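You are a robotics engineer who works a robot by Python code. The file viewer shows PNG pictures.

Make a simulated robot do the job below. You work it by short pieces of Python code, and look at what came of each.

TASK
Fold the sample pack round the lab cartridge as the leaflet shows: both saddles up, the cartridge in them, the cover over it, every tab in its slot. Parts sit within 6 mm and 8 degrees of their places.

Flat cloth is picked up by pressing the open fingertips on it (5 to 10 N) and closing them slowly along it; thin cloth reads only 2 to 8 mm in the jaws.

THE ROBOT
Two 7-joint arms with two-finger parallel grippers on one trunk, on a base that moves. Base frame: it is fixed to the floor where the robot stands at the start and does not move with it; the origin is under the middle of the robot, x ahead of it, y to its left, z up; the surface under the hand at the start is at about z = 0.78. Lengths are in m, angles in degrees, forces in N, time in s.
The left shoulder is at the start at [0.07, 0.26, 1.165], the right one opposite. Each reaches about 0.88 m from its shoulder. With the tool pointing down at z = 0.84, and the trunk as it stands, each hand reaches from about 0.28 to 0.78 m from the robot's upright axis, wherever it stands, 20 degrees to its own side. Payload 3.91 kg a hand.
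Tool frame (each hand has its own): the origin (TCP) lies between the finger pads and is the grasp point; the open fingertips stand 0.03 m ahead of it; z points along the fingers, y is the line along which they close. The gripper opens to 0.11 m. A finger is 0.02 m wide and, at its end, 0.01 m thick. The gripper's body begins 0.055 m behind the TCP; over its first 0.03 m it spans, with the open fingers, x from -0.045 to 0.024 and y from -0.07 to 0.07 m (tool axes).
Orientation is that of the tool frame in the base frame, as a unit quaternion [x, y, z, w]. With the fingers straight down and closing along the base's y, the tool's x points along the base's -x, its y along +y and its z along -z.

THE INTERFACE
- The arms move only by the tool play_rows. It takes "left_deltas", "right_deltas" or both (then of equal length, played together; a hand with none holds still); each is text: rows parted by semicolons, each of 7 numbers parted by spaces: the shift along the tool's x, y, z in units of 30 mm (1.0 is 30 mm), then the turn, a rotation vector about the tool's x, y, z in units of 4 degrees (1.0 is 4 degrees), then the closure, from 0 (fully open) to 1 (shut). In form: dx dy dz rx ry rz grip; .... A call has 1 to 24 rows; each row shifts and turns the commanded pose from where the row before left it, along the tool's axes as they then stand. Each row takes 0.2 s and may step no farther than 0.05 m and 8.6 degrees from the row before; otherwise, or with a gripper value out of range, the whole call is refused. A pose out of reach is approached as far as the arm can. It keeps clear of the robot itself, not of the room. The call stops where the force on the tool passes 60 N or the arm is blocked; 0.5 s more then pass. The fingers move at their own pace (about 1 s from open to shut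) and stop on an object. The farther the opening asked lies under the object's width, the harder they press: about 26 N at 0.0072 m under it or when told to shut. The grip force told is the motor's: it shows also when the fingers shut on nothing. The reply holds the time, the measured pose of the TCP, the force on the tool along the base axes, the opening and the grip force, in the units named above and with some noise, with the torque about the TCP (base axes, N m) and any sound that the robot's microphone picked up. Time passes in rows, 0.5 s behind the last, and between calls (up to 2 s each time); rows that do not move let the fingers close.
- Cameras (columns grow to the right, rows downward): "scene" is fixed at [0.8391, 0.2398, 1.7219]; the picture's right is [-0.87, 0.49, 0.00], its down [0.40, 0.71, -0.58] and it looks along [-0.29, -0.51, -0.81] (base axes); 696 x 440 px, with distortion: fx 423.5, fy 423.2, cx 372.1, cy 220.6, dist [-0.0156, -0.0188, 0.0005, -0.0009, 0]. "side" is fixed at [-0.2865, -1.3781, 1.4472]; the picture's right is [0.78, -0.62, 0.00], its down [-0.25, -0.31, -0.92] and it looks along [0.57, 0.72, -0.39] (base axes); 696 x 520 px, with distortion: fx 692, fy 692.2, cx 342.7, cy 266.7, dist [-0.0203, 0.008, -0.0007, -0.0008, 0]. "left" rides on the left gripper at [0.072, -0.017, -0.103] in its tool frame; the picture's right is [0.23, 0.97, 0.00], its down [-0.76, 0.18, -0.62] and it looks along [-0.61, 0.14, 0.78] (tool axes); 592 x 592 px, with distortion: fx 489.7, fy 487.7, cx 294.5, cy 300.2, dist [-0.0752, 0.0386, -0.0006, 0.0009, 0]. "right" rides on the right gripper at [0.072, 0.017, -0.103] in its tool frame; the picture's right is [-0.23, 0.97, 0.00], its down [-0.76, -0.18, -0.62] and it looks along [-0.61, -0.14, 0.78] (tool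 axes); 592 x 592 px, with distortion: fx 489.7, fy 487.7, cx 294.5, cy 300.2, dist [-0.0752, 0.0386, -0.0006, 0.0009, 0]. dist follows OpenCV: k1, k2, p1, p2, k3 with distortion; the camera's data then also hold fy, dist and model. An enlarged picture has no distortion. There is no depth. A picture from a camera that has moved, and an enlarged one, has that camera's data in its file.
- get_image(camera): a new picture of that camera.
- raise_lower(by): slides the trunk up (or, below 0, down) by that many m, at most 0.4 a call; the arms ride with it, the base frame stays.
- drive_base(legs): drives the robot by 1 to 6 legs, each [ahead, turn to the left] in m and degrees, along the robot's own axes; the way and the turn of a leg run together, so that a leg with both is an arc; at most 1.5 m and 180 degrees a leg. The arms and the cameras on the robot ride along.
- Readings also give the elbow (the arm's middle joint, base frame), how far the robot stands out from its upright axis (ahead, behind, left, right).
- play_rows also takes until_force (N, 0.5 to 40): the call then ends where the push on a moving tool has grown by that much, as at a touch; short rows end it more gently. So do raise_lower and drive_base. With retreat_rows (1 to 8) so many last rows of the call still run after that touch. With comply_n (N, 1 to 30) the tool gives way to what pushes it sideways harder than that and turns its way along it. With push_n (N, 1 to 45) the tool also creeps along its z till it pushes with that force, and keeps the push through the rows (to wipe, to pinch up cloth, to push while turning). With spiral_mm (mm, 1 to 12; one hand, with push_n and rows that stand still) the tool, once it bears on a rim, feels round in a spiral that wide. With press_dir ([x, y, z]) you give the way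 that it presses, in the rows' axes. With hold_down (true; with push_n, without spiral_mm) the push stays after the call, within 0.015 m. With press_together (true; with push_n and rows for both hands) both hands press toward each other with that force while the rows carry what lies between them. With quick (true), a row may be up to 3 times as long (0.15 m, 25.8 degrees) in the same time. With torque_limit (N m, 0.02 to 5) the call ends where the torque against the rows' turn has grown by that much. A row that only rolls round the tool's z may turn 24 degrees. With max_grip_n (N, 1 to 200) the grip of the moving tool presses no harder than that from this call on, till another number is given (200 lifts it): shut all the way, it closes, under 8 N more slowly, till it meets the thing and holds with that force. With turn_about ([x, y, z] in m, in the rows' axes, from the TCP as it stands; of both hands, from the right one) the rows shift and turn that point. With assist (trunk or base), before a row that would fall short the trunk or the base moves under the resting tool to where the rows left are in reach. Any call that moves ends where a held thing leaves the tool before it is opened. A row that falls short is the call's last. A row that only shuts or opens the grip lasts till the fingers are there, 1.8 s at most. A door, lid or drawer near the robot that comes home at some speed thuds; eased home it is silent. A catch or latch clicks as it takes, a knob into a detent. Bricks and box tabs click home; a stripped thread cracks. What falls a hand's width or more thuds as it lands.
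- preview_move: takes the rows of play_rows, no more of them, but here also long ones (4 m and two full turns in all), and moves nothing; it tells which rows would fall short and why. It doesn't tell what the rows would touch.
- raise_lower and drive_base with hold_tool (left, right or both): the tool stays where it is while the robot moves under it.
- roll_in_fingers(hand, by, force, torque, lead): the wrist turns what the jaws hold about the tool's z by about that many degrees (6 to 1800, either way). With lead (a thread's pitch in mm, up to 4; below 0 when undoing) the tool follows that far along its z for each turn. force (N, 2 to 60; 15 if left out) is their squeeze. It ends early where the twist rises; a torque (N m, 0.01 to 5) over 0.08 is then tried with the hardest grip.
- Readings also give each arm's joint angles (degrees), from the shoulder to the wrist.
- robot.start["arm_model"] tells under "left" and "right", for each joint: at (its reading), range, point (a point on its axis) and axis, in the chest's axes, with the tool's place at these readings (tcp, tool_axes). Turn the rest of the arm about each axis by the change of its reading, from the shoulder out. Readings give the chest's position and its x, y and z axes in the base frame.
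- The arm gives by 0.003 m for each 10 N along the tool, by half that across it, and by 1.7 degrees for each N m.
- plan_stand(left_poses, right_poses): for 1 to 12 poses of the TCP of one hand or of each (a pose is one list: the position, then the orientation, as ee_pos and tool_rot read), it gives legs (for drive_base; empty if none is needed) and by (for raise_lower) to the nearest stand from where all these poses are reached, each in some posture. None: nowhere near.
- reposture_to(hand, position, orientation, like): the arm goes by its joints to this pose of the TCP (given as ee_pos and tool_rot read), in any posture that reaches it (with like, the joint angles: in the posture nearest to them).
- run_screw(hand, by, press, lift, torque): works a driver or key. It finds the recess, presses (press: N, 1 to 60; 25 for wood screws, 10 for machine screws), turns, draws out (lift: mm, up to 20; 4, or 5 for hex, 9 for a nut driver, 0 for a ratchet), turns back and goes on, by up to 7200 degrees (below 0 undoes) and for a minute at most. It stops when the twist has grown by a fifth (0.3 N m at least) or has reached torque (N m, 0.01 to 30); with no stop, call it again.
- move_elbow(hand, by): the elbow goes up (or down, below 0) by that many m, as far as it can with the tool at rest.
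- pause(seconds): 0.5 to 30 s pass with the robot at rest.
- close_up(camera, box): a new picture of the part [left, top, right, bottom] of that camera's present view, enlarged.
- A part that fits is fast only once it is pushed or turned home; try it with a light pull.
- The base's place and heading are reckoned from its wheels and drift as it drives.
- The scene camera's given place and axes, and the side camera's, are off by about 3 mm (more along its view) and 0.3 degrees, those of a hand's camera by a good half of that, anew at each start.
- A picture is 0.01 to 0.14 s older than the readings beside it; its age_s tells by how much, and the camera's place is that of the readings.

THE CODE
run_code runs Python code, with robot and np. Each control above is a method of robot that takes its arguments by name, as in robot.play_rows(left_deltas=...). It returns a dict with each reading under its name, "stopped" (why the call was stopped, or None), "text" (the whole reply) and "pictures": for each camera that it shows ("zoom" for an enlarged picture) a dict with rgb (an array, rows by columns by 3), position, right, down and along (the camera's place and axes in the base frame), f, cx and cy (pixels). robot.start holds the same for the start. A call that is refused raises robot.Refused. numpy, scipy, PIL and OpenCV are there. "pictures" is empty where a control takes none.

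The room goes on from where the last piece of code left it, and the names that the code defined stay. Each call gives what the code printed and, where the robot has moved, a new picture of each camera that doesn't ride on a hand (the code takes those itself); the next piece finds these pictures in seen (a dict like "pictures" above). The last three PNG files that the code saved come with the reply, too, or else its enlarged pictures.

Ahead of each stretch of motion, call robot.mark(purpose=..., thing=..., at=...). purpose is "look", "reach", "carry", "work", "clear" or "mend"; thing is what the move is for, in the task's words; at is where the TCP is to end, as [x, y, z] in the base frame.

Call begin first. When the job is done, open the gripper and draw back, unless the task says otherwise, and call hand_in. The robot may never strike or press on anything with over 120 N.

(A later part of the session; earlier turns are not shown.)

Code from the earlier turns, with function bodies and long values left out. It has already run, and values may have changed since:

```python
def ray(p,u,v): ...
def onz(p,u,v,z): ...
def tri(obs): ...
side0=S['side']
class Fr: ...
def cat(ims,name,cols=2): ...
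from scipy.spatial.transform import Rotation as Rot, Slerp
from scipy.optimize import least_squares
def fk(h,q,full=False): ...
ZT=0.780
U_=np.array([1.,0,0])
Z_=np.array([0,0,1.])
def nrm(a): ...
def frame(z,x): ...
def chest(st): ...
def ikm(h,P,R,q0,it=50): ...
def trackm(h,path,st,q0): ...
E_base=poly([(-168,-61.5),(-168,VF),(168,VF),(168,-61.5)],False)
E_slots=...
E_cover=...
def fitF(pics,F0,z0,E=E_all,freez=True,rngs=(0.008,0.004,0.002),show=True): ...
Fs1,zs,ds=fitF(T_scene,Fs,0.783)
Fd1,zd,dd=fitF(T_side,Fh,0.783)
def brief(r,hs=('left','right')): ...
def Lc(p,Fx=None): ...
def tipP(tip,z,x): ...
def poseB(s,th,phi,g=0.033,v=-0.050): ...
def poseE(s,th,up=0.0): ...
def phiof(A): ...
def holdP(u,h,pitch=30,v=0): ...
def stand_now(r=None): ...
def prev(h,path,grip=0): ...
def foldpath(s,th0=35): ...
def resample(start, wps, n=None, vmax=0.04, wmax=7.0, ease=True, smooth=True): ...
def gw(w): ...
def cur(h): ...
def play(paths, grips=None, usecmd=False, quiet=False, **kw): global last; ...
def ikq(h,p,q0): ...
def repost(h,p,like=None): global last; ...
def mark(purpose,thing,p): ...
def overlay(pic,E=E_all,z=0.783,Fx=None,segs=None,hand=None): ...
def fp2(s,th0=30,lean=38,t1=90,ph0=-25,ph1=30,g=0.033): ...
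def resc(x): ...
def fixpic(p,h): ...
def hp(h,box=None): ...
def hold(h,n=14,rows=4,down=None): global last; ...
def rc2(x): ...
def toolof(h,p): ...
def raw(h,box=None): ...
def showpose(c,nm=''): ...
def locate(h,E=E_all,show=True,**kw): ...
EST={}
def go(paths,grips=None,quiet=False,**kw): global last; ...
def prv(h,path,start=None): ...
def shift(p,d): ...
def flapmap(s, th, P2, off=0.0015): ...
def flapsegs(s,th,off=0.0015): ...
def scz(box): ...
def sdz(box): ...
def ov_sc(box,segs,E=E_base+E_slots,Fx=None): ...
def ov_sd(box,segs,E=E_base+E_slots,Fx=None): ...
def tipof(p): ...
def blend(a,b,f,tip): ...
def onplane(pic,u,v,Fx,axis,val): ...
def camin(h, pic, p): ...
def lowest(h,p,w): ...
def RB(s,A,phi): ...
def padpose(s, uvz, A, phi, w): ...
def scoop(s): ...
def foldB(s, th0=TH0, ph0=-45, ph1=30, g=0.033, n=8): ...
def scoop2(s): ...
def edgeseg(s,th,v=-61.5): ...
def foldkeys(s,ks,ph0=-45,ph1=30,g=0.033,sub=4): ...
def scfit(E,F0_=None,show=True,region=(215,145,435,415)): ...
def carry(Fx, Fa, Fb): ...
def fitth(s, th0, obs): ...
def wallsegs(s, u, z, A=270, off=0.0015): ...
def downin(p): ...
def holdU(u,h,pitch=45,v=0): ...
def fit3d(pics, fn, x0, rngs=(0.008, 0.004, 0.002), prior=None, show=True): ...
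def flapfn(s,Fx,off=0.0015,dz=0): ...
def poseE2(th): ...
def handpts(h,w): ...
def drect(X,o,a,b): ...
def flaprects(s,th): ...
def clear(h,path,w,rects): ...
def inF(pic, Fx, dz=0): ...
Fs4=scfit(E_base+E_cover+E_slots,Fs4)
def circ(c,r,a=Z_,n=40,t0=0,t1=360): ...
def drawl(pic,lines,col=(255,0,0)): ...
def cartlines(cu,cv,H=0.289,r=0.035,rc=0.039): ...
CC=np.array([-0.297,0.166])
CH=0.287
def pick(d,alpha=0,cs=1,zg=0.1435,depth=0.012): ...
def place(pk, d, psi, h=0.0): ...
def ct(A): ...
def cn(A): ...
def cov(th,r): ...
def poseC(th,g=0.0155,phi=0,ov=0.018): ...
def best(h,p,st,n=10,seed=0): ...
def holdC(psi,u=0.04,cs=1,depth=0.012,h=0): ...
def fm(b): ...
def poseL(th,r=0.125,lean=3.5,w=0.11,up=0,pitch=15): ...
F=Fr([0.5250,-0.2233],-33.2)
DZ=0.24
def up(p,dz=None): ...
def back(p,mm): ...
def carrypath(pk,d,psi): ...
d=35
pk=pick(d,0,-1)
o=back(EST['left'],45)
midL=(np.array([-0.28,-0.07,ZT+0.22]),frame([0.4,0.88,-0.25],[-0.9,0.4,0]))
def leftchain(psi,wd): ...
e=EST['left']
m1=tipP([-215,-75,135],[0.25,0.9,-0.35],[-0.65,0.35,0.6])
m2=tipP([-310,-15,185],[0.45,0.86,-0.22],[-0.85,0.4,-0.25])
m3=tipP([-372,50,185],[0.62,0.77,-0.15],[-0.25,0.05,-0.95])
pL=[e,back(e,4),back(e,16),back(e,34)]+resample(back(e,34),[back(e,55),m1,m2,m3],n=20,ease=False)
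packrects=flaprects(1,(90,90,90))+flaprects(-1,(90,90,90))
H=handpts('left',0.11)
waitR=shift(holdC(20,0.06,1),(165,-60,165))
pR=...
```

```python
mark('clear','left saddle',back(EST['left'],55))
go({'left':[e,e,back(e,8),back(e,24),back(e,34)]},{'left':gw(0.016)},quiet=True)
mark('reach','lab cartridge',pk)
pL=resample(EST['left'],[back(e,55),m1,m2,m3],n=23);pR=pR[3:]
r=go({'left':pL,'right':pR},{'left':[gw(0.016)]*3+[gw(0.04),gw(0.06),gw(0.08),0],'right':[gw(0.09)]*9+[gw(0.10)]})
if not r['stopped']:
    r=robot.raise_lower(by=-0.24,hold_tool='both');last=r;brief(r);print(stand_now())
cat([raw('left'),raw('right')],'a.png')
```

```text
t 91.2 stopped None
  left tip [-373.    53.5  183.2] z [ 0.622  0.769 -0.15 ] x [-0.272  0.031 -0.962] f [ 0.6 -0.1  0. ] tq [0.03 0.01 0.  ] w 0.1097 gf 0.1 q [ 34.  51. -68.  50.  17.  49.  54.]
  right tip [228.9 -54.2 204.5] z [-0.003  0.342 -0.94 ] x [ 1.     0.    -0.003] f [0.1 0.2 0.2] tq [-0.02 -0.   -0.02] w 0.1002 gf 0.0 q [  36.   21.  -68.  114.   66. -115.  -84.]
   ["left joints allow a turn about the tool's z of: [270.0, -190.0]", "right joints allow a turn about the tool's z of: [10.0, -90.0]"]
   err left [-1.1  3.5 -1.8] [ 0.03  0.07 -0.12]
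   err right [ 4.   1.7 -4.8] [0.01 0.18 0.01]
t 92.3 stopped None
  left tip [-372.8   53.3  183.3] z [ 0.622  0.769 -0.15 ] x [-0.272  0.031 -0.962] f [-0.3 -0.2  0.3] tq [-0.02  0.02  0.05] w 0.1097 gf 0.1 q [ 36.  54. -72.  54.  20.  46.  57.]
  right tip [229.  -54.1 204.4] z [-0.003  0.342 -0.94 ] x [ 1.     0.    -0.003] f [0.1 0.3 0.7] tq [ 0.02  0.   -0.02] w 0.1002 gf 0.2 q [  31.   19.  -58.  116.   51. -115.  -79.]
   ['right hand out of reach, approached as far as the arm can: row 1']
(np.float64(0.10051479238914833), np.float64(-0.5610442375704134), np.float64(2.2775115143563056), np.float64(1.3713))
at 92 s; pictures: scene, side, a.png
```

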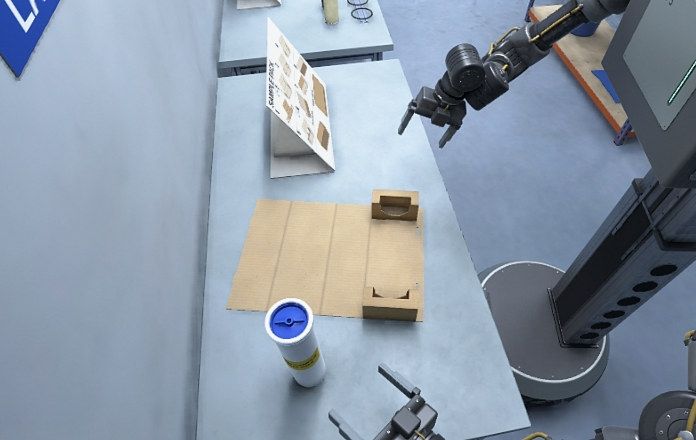

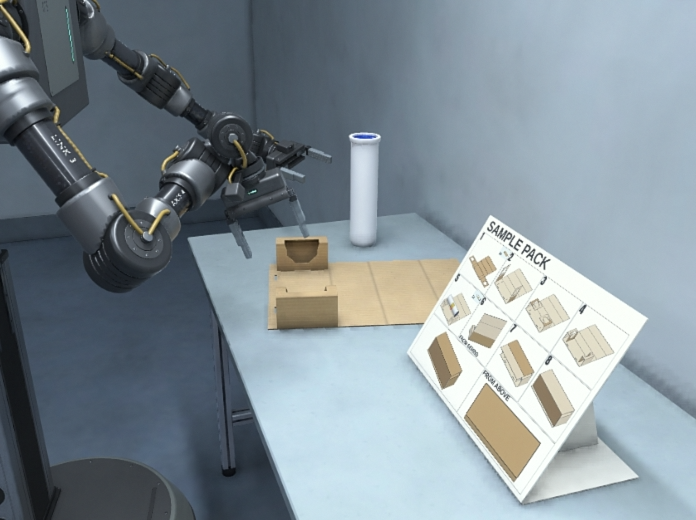

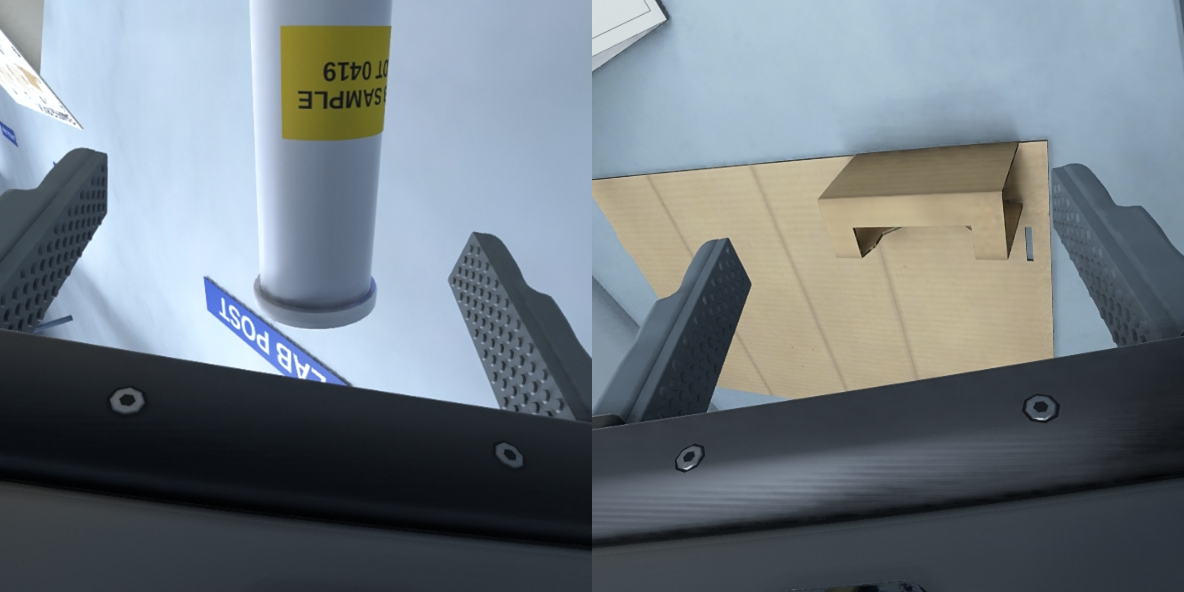

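```python
EST['left']=cur('left');EST['right']=cur('right')
st=stand_now()
waitR=shift(holdC(12,0.06,1),(170,-25,165))
for z in (1.371,1.30,1.22,1.145):
    s2=(st[0],st[1],st[2],z);c,Rc=chest(s2)
    q,e,m=ikm('right',Rc.T@(waitR[0]-c),Rc.T@waitR[1],[100,25,-115,90,-50,-10,70]);print(z,q.round(),e,m.min().round())
    if z==1.371: qR=q
s2=(st[0],st[1],st[2],1.145)
print(trackm('right',[waitR,holdC(0,0.06,1,h=0.07),holdC(0,0.06,1),holdC(30,0.06,1),holdC(58,0.06,1)],s2,q).round())
```

```text
1.371 [  95.   18. -118.  103.  -62.  -13.   86.] 2.5243449809651653e-09 22.0
1.3 [ 106.   18. -120.  109.  -62.   -5.   90.] 2.3015795387505364e-08 22.0
1.22 [ 117.   18. -120.  111.  -62.    5.   92.] 1.8266575643100055e-08 22.0
1.145 [ 127.   18. -120.  110.  -62.   15.   92.] 3.980473585679229e-09 22.0
[[ 127.   18. -120.  110.  -62.   15.   92.    0.   22.    5.]
 [ 108.   -8. -115.   70.  -69.   26.   82.    0.   -3.    2.]
 [  98.   -8. -114.   67.  -70.   17.   79.    0.   -3.    2.]
 [  96.   -6. -111.   92.  -74.  -24.  101.    0.   -1.    2.]
 [  93.  -19. -125.   97.  -91.  -51.  135.    0.  -14.    2.]]
at 92 s; pictures: none, as the robot has not moved
```

```python
c,Rc=chest(stand_now());q0=np.array(last['right_joint angles'])
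for f in np.linspace(0,1,9):
    T,Rt=fk('right',q0+(qR-q0)*f);P=c+Rc@T;R=Rc@Rt;X=P+handpts('right',0.1)@R.T
    print(((P-ZT*Z_)*1000).round(),R[:,2].round(2),'min z %.0f max v %.0f'%((X[:,2].min()-ZT)*1000,X[:,1].max()*1000))
```

```text
[229. -65. 233.] [-0.    0.34 -0.94] min z 184 max v 2
[192. -10. 278.] [ 0.02  0.62 -0.78] min z 217 max v 55
[137.  20. 320.] [-0.09  0.8  -0.59] min z 253 max v 81
[ 78.  25. 343.] [-0.29  0.85 -0.44] min z 275 max v 81
[ 34.  10. 338.] [-0.48  0.77 -0.42] min z 271 max v 65
[ 22. -11. 308.] [-0.58  0.62 -0.52] min z 241 max v 47
[ 54. -26. 267.] [-0.53  0.46 -0.71] min z 204 max v 37
[127. -30. 237.] [-0.32  0.33 -0.89] min z 184 max v 36
[230. -29. 239.] [ 0.    0.21 -0.98] min z 197 max v 36
at 92 s; pictures: none, as the robot has not moved
```

```python
mark('reach','lab cartridge (right hand ready to hold it)',waitR)
r=repost('right',waitR,qR);EST['right']=waitR
if not r['stopped']:
    mark('reach','lab cartridge',pk)
    r=robot.raise_lower(by=-0.228,hold_tool='both');last=r;brief(r);print(stand_now())
cat([raw('left'),raw('right')],'a.png')
```

```text
t 96.0 stopped None
  left tip [-373.4   53.3  183.1] z [ 0.622  0.769 -0.15 ] x [-0.272  0.031 -0.962] f [ 0.2 -0.2  0.5] tq [-0.03 -0.02  0.  ] w 0.1097 gf 0.1 q [ 35.  54. -71.  54.  19.  46.  56.]
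  right tip [229.8 -22.7 207.6] z [ 0.002  0.209 -0.978] x [ 1.    -0.002  0.002] f [-0.2  0.1  0.4] tq [-0.01  0.    0.01] w 0.1002 gf 0.1 q [  93.   19. -115.  103.  -65.  -15.   85.]
t 100.0 stopped None
  left tip [-372.8   53.3  184.1] z [ 0.622  0.769 -0.15 ] x [-0.272  0.031 -0.962] f [0.1 1.  0.4] tq [ 0.02  0.04 -0.02] w 0.1097 gf 0.0 q [ 54.  76. -71.  88.   2.  30.  63.]
  right tip [230.3 -22.  209.9] z [-0.002  0.209 -0.978] x [ 1.     0.003 -0.002] f [ 0.7 -0.6  0.1] tq [ 0.    0.   -0.01] w 0.1002 gf 0.1 q [ 118.   21. -105.  108.  -78.   12.   88.]
(np.float64(0.10065014124719941), np.float64(-0.5614336996181462), np.float64(2.2775115143563056), np.float64(1.1431))
at 100 s; pictures: scene, side, a.png
```

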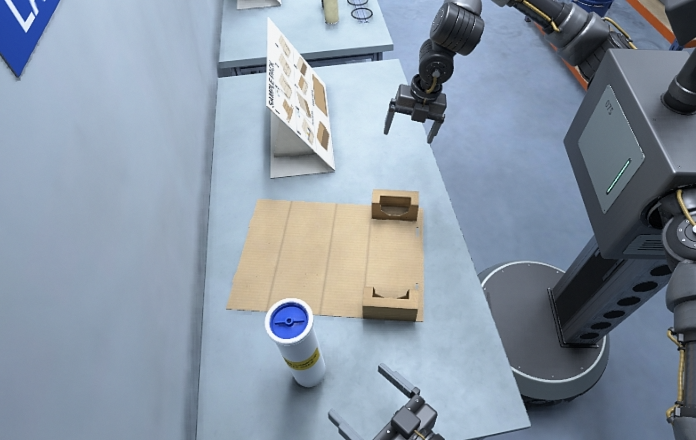

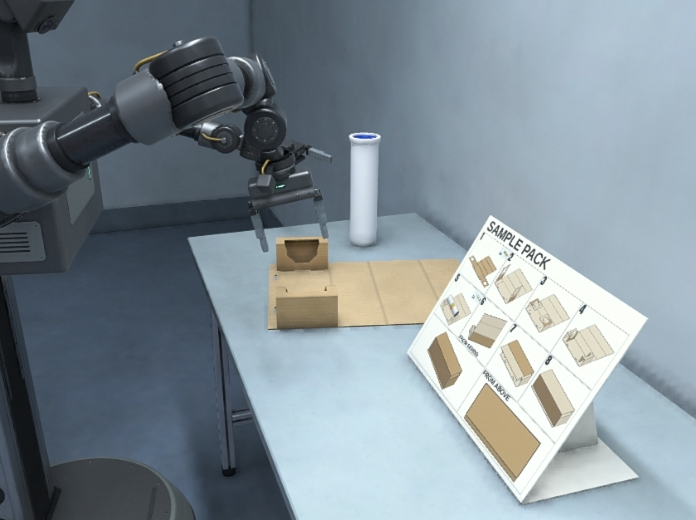

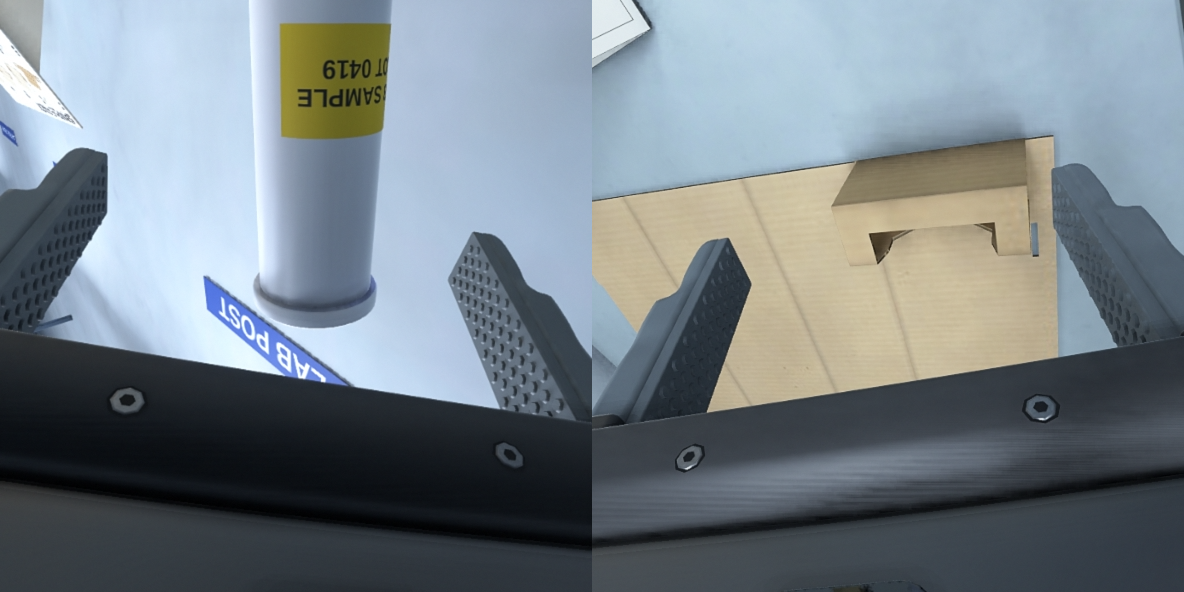

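```python
Fs5=scfit(E_base+E_cover,Fs4)
F=carry(F,Fs4,Fs5)
EST['left']=cur('left');showpose(EST['left'])
pl_=inF(camin('left',raw('left'),EST['left']),F)
def oncyl(pic,u,v,c,r):
    C,w=ray(pic,u,v);a=w[:2]@w[:2];b=2*w[:2]@(C[:2]-c);k=(C[:2]-c)@(C[:2]-c)-r*r
    t=(-b-np.sqrt(b*b-4*a*k))/(2*a);X=C+t*w;return np.degrees(np.arctan2(*(X[:2]-c)[::-1]))%360,(X[2]-ZT)*1000
def silh(pic,c,r,z0,z1):
    C=pic['position'][:2];dv=C-c;D=np.linalg.norm(dv);a0=np.arctan2(dv[1],dv[0]);b=np.arccos(r/D)
    return [np.array([[*(c+r*np.array([np.cos(a0+k*b),np.sin(a0+k*b)])),z] for z in np.linspace(z0,z1,12)]) for k in (1,-1)]
drawl(pl_,silh(pl_,CC,0.035,ZT+0.1,ZT+0.275)+[circ([*CC,ZT+0.284],0.0395),circ([*CC,ZT+0.275],0.0395)]).resize((1184,1184)).save('a.png')
for px in ((280,24),(281,136),(370,96)): print(oncyl(pl_,*px,CC,0.035))
for d in (35,28):
    pk=pick(d,0,-1)
    wd=[back(place(pk,d,48),30),back(place(pk,d,35),65)]
    prv('left',[back(pk,70),pk]+carrypath(pk,d,60)+wd+[shift(poseL(0,pitch=20),(0,-80,130)),poseL(0,up=0.03,pitch=20),poseL(0,pitch=20),poseL(40,pitch=-5),poseL(80,pitch=-25)])
```

```text
fit [  0.5194  -0.2211 -33.4243   0.7816] n 330 mad 0.06 shift in F0 [ 1.  -1.6] dang -0.02
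 tip [-373.9   54.8  184.1] z [ 0.621  0.769 -0.15 ] x [-0.272  0.031 -0.962]
(np.float64(257.91729229879024), np.float64(130.02234674223268))
(np.float64(258.47845898291115), np.float64(178.99378944761202))
(np.float64(179.43093283039428), np.float64(161.63549213217232))
left every row is in reach
left every row is in reach
at 100 s; pictures: scene, side, a.png
```

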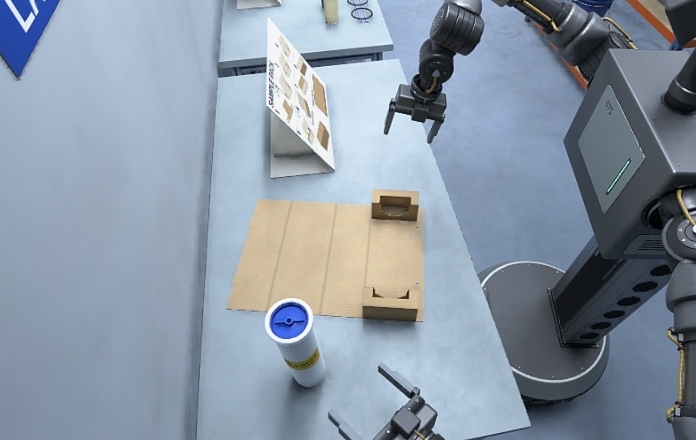

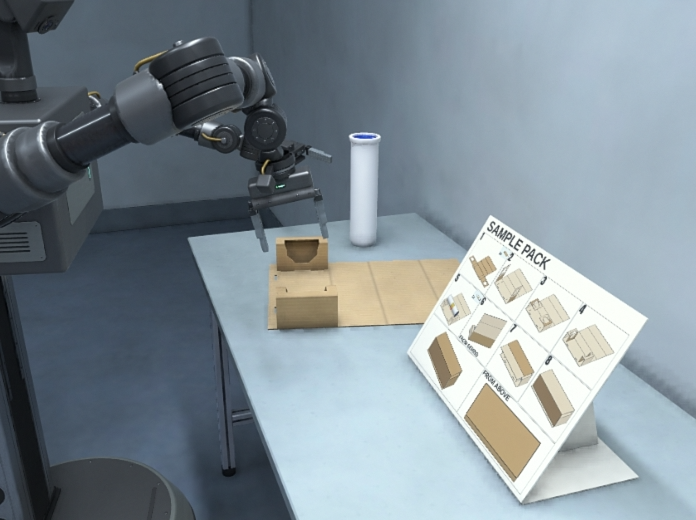

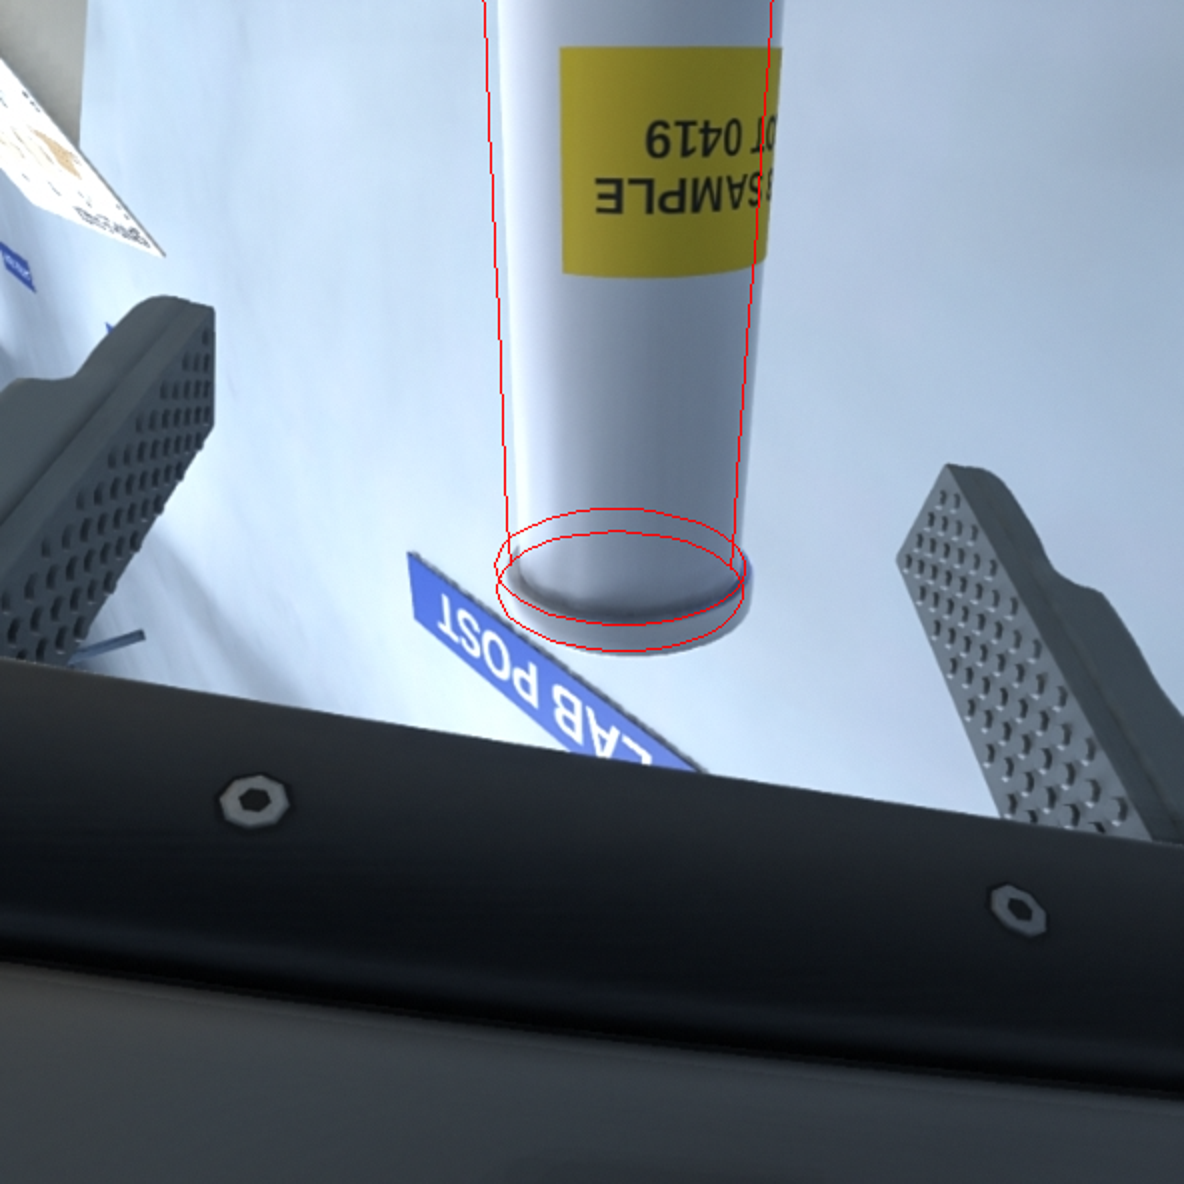

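```python
CC=np.array([-0.2993,0.1682])
for d in (20,25,28):
    pk=pick(d,0,-1)
    wd=[back(place(pk,d,48),30),back(place(pk,d,35),65)]
    if prv('left',[back(pk,80),pk]+carrypath(pk,d,60)+wd): break
print(d)
path=resample(EST['left'],[back(pk,85),back(pk,40)],vmax=0.022,wmax=6)
H=handpts('left',0.11);print([round(np.linalg.norm((P+H@R.T)[:,:2]-CC,axis=1).min()*1000-35) for P,R in path],lowest('left',pk,0.11))
mark('reach','lab cartridge',pk)
if prv('left',path):
    go({'left':path})
    pl_=inF(camin('left',raw('left'),EST['left']),F)
    drawl(pl_,silh(pl_,CC,0.035,ZT+0.06,ZT+0.275)+[circ([*CC,ZT+0.284],0.0395)]).resize((1184,1184)).save('a.png')
```

```text
left left hand would fall short: row 1, 2, 3 (row 1: the arm is stretched; short by 0.025 m and 7.0 degrees; another posture of the arm reaches the last pose; with assist the robot looks for a place from which the rows are in reach)
left left hand would fall short: row 1, 2 (row 1: the arm is stretched; short by 0.013 m and 3.0 degrees; another posture of the arm reaches the last pose; with assist the robot looks for a place from which the rows are in reach)
left left hand would fall short: row 1 (row 1: the arm is stretched; short by 0.003 m and 1.0 degrees; another posture of the arm reaches the last pose; with assist the robot looks for a place from which the rows are in reach)
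28
[96, 86, 74, 65, 59, 50, 38, 30, 27] [121, 117, 163, 107, 103, 39, 133, 131, 133, 131]
left every row is in reach
t 102.4 stopped None
  left tip [-323.8  153.2  143.1] z [0.881 0.472 0.   ] x [ 0.001 -0.002 -1.   ] f [-0.2  0.3 -0.4] tq [0.05 0.02 0.  ] w 0.1097 gf 0.0 q [ 67.  34. -80.  12.   1.  88.  72.]
  right tip [227.8 -21.2 208.6] z [ 0.     0.21  -0.978] x [1.    0.003 0.001] f [0.  0.1 0.8] tq [-0.01  0.01  0.  ] w 0.1002 gf 0.1 q [ 118.   21. -105.  109.  -78.   11.   89.]
   ["left joints allow a turn about the tool's z of: [250.0, -100.0]"]
   err left [ 0.3 -1.9 -0.4] [-0.1  -0.06  0.18]
at 102 s; pictures: scene, side, a.png
```

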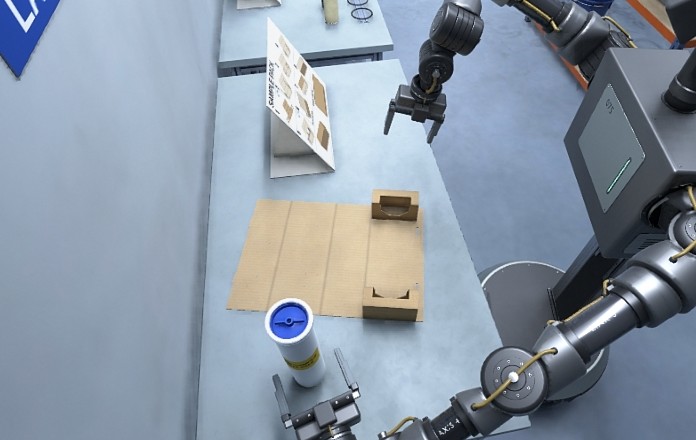

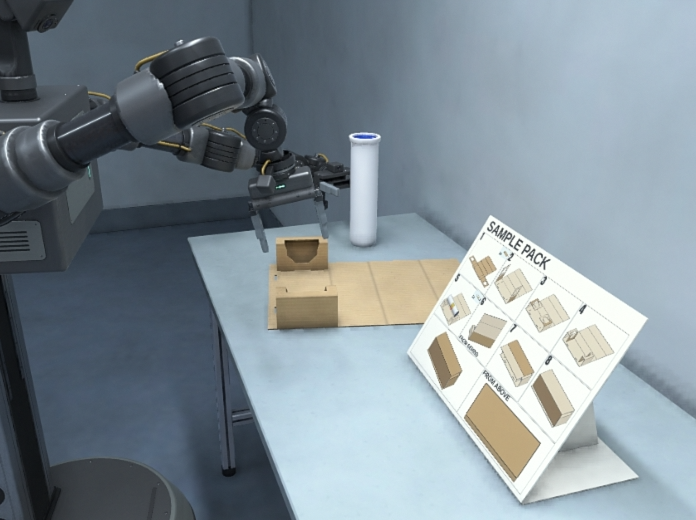

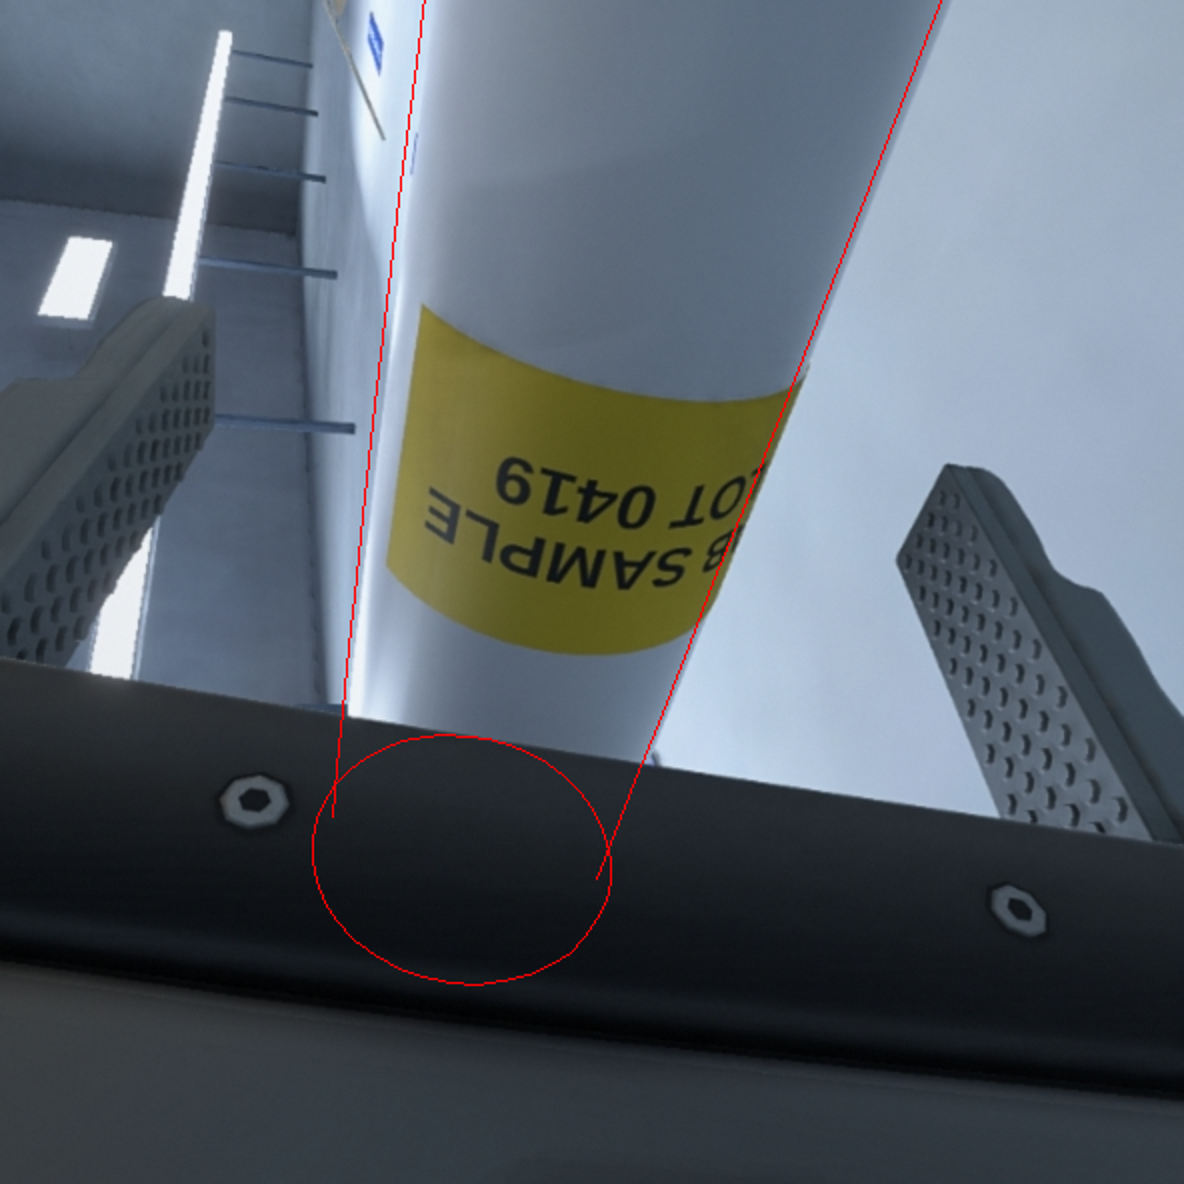

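```python
EST['left']=shift(EST['left'],(0.6,-1.5,0))
path=resample(EST['left'],[pk],n=4)
go({'left':path+[pk]*3},{'left':[0,0,gw(0.10),gw(0.09),1,1,1]},max_grip_n=25)
cpts=np.vstack([circ([*CC,ZT+z],0.0395 if z>0.27 else 0.035,n=24) for z in np.linspace(0,CH,40)])
ctool=(cpts-pk[0])@pk[1]
hov=place(pk,d,60,0.066);a=shift(pk,(3,-3,35))
mid=blend(a,hov,0.45,np.array([-0.20,0.075,ZT+0.225]));mid2=blend(a,hov,0.85,np.array([-0.05,0.02,ZT+0.16]))
cpath=resample(pk,[a,mid,mid2,hov],vmax=0.024,wmax=6);print(len(cpath))
HR=EST['right'][0]+handpts('right',0.1)@EST['right'][1].T
from scipy.spatial import cKDTree
tr_=cKDTree(HR)
print('pack',[round(min(drect(P+ctool@R.T,*r).min() for r in packrects)*1000) for P,R in cpath])
print('table',[round(((P+ctool@R.T)[:,2].min()-ZT)*1000) for P,R in cpath])
print('right',[round(tr_.query(P+ctool@R.T)[0].min()*1000) for P,R in cpath])
print('hand',clear('left',cpath+[place(pk,d,60)],0.07,packrects),lowest('left',place(pk,d,60),0.08))
prv('left',cpath+[place(pk,d,60)])
pl_=inF(camin('left',raw('left'),EST['left']),F)
drawl(pl_,silh(pl_,CC,0.035,ZT+0.06,ZT+0.275)).save('a.png')
```

```text
t 105.1 stopped None
  left tip [-289.9  174.2  143.7] z [ 0.881  0.472 -0.002] x [-0.001 -0.003 -1.   ] f [ 0.3 -1.   1.4] tq [-0.01 -0.02  0.  ] w 0.0693 gf 26.2 q [ 68.  30. -81.  11.   1.  85.  72.]
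  right tip [228.2 -21.2 208.6] z [-0.003  0.209 -0.978] x [ 1.     0.003 -0.002] f [-0.7  0.6 -0.2] tq [ 0.01 -0.    0.02] w 0.1002 gf 0.0 q [ 118.   21. -105.  109.  -77.   11.   89.]
   ["left joints allow a turn about the tool's z of: [20.0, 0.0]"]
   err left [-1.2  0.2  0.3] [-0.16  0.04  0.18]
22
pack [132, 129, 123, 115, 108, 102, 98, 96, 96, 92, 82, 70, 59, 50, 42, 36, 32, 28, 22, 18, 16, 10]
table [9, 25, 37, 42, 49, 57, 66, 76, 88, 96, 96, 94, 94, 94, 94, 96, 98, 98, 95, 91, 88, 82]
right [474, 469, 451, 422, 394, 366, 340, 314, 290, 266, 241, 218, 198, 183, 170, 154, 137, 126, 116, 103, 99, 98]
hand [140, 146, 145, 136, 128, 123, 120, 120, 121, 119, 110, 100, 90, 81, 76, 75, 78, 84, 90, 97, 99, 99, 60] [33, 53, 82, 88, 101, 80, 84, 97, 6, 14]
left every row is in reach
at 105 s; pictures: scene, side, a.png
```

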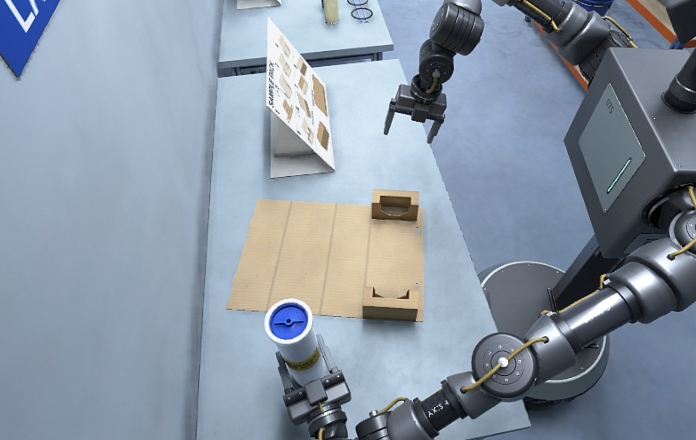

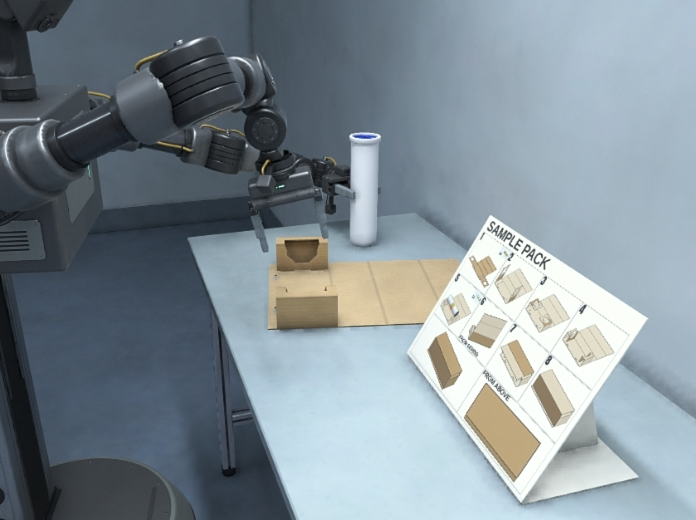

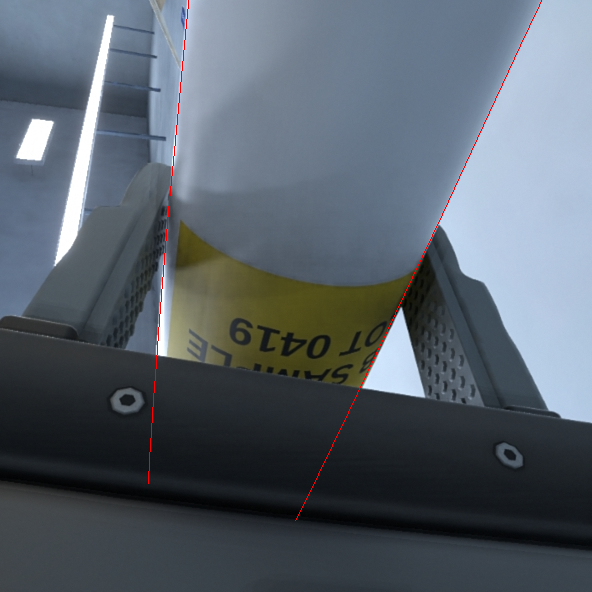

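```python
PSI=58
hov=place(pk,d,PSI,0.068)
mid=blend(a,hov,0.45,np.array([-0.20,0.075,ZT+0.225]));mid2=blend(a,hov,0.85,np.array([-0.05,0.02,ZT+0.165]))
cpath=resample(pk,[a,mid,mid2,hov],vmax=0.024,wmax=6)
mark('carry','lab cartridge',place(pk,d,PSI))
if prv('left',cpath):
    go({'left':cpath+[hov]*(24-len(cpath))})
def lying(c,ax=U_):
    c=np.array(c);return [circ(c+ax*(CH/2-0.003),0.0395,ax),circ(c+ax*(CH/2-0.012),0.0395,ax),circ(c-ax*(CH/2-0.012),0.035,ax),circ(c-ax*(CH/2),0.027,ax)]
def silh2(pic,c,ax,r=0.035):
    dv=pic['position']-c;dv=dv-ax*(dv@ax);D=np.linalg.norm(dv);e1=dv/D;e2=np.cross(ax,e1);b=np.arccos(r/D)
    return [np.array([c+r*(np.cos(b)*e1+k*np.sin(b)*e2)+ax*t for t in np.linspace(-0.13,0.13,12)]) for k in (1,-1)]
def cartviews(c,ax=U_,Fs=None):
    Fs=Fs or Fs5;out=[]
    for p in (inF(scz([345,165,445,235]),Fs,zs-0.783),inF(scz([345,255,445,330]),Fs,zs-0.783),inF(sdz([255,225,355,335]),carry(Fd1,Fs1,Fs),zd-0.783)):
        out.append(drawl(p,lying(c,ax)+silh2(p,c,ax)))
    return out
c_=np.array([0,0,ZT+0.0556+0.068])
cat(cartviews(c_)+[raw('right')],'a.png')
```

```text
left every row is in reach
t 110.3 stopped None
  left tip [ -0.9  10.8 116. ] z [ 0.002  0.849 -0.529] x [-1.    -0.    -0.005] f [ 0.4  0.1 -2.9] tq [-0.08 -0.11  0.01] w 0.0695 gf 26.1 q [ 110.   -9. -133.  121.  -80.  -52.  139.]
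  right tip [229.  -20.8 207.9] z [-0.001  0.208 -0.978] x [ 1.     0.003 -0.   ] f [-0.2 -0.1  0.3] tq [-0.02  0.03 -0.06] w 0.1002 gf 0.0 q [ 118.   21. -105.  109.  -78.   11.   89.]
   ["left joints allow a turn about the tool's z of: [310.0, -30.0]"]
   err left [-0.9  0.6 -1.2] [ 0.05 -0.27  0.01]
at 110 s; pictures: scene, side, a.png
```

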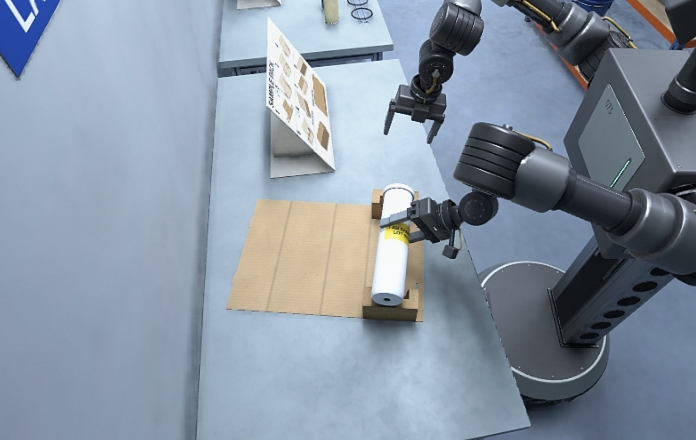

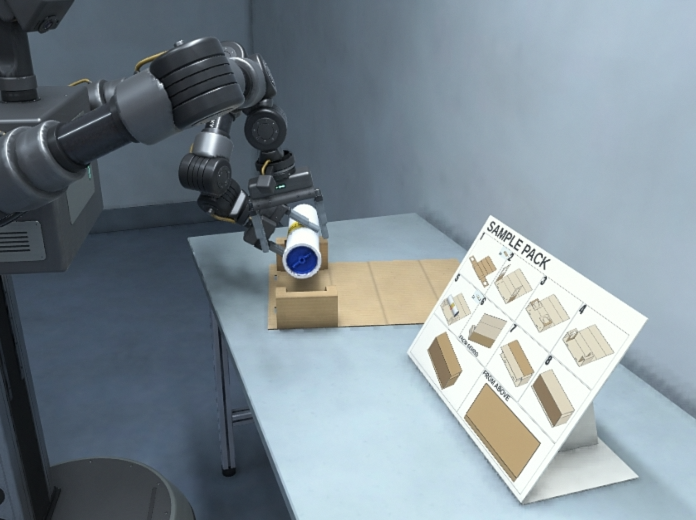

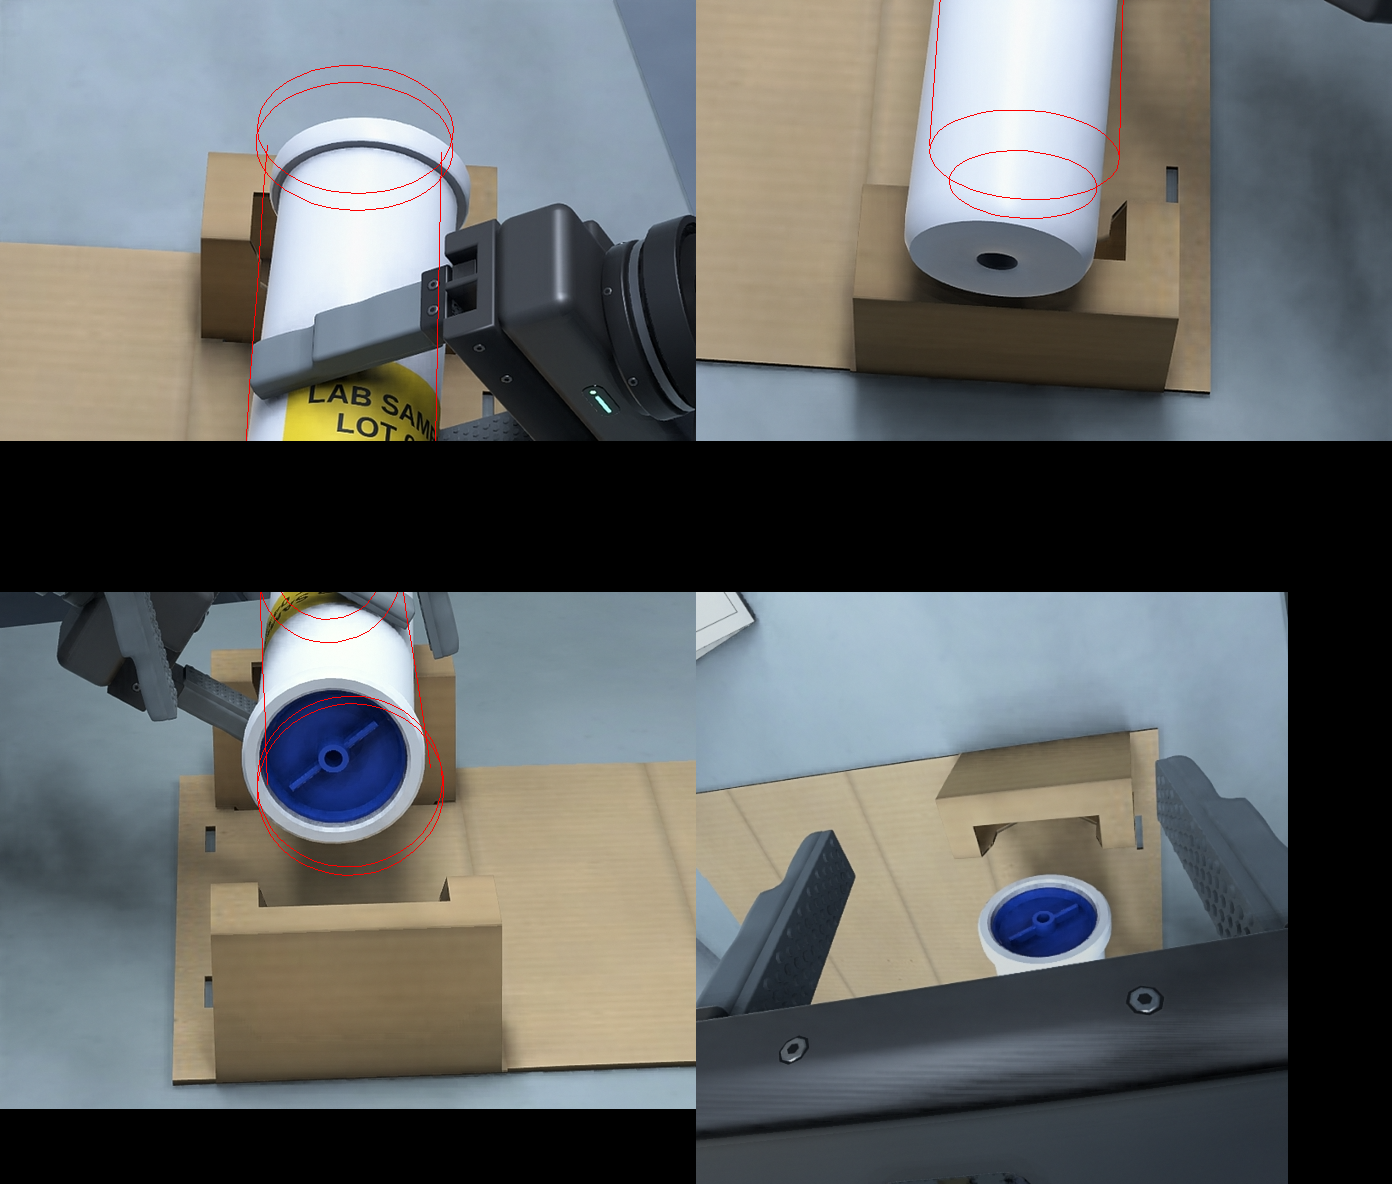

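```python
Fd5=carry(Fd1,Fs1,Fs5)
A1=inF(scz([360,170,440,230]),Fs5,zs-0.783);A2=inF(scz([355,260,435,320]),Fs5,zs-0.783);A3=inF(sdz([272,232,332,284]),Fd5,zd-0.783)
pr_=raw('right');Fx,z,_=fitF([pr_],F,0.783,E=E_base[1:]+E_cover[:1]+E_slots[8:12],freez=False,rngs=(0.005,0.003,0.002))
A4=inF(raw('right',[270,255,430,395]),Fx)
cat([A1,A2,A3,A4],'a.png')
```

```text
fit [  0.5261  -0.2213 -33.2101   0.783 ] n 126 mad 0.09 shift in F0 [-3.3  1.4] dang 0.01
at 110 s; pictures: a.png
```

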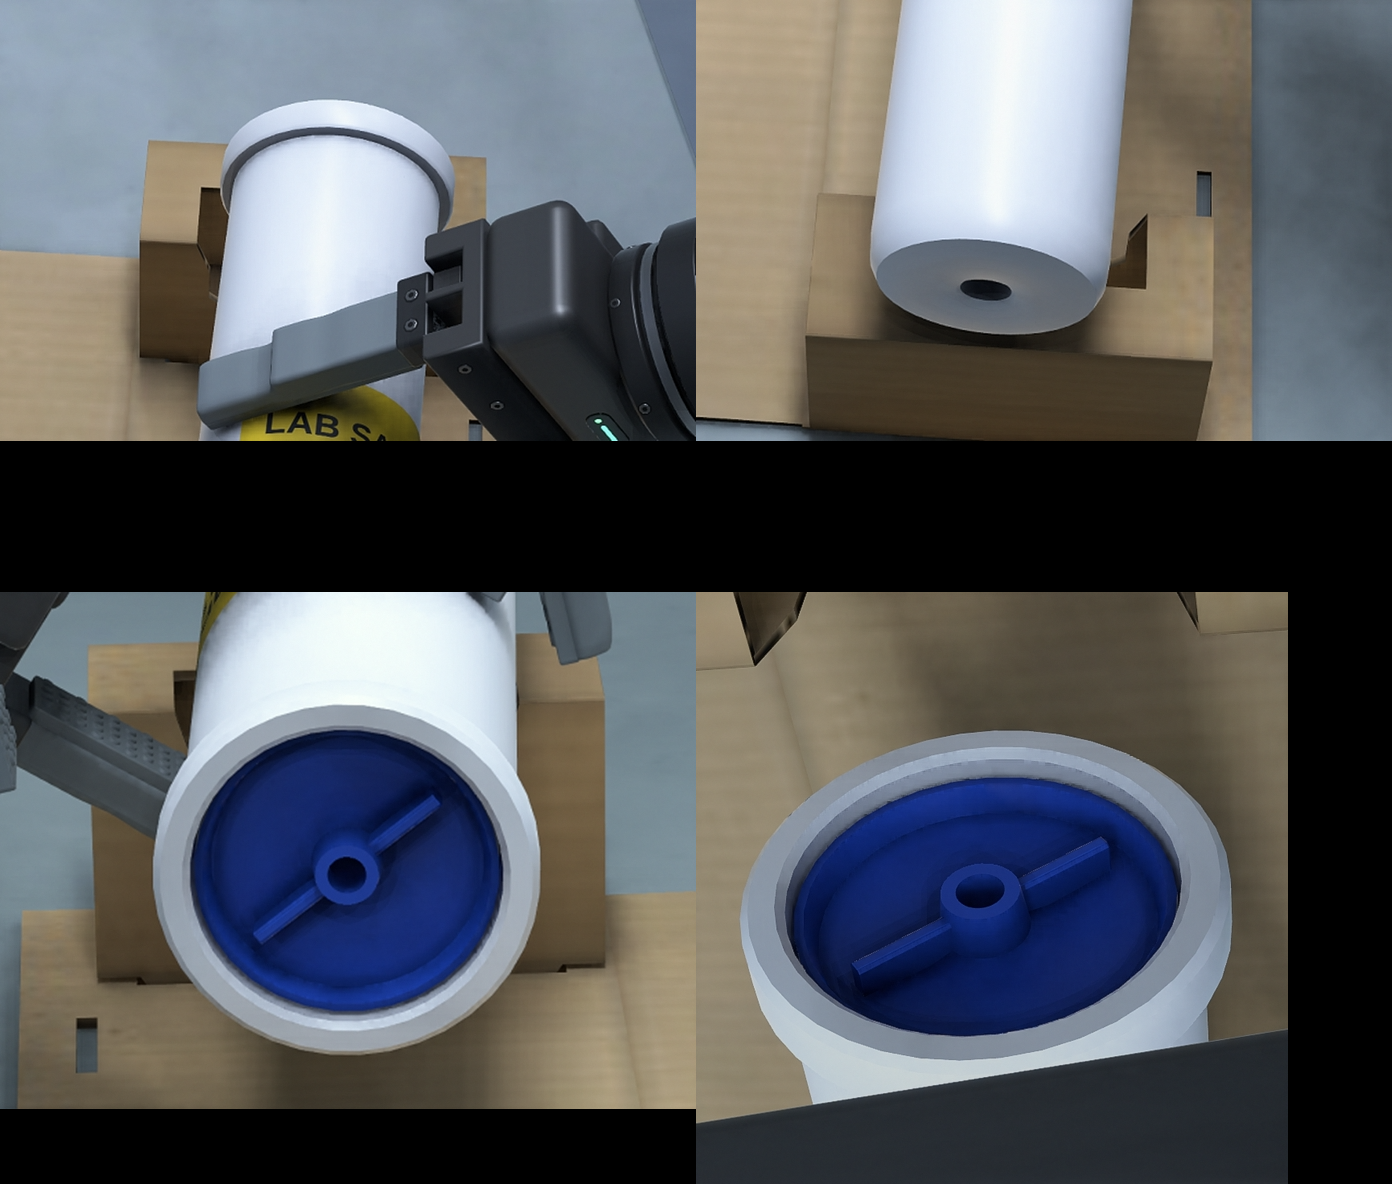

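```python
def cfit(pts,sil,x0):
    def unpack(x): return np.array([x[0],x[1],x[2]])/1000+ZT*Z_,nrm([1,np.tan(np.radians(x[3])),np.tan(np.radians(x[4]))])
    def res(x):
        c,ax=unpack(x);o=[]
        for p,px,t in pts:
            C,w=ray(p,*px);X=c+ax*t-C;e=(X-w*(X@w))*1000;o+=[e@p['right'],e@p['down']]
        for p,px,r in sil:
            C,w=ray(p,*px);m=nrm(np.cross(w,ax));o.append((abs((C-c)@m)-r)*1000)
        return np.array(o)
    r=least_squares(res,x0);print('cartridge',r.x.round(1),'res',r.fun.round(1));return unpack(r.x)
hubt=0.284-CH/2
print(tri([(A3,347,282),(A4,284,298)]))
cc,ax=cfit([(A2,(290,288),-CH/2),(A3,(347,282),hubt),(A4,(284,298),hubt)],
 [(A2,(206,0),0.035),(A2,(176,235),0.035),(A2,(436,0),0.035),(A2,(416,245),0.035),(A1,(226,240),0.035),(A1,(212,355),0.035),(A1,(221,175),0.0395),(A1,(454,185),0.0395),(A3,(153,275),0.0395),(A3,(540,275),0.0395)],[-30,0,120,0,0])
cat([drawl(p,lying(cc,ax)+silh2(p,cc,ax)) for p in (A1,A2,A3,A4)],'a.png')
print('bar',np.degrees(np.arctan2(*(lambda v:(v[2],v[1]))(onplane(A3,435,208,Fr([0,0],90),0,cc[0]+hubt)-onplane(A3,258,345,Fr([0,0],90),0,cc[0]+hubt)))))
```

```text
(array([ 0.1118, -0.0074,  0.9063]), [array([-5. ,  2.3]), array([-6.9,  2.8])])
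cartridge [-29.    0.3 123.2  -3.    1.1] res [ 0.1  0.1 -0.6  0.8 -1.4  0.5  0.1 -0.3 -0.3 -0.1 -0.2 -0.6 -0.2 -0.1 -0.8  0.5]
bar 38.2059947667221
at 110 s; pictures: a.png
```

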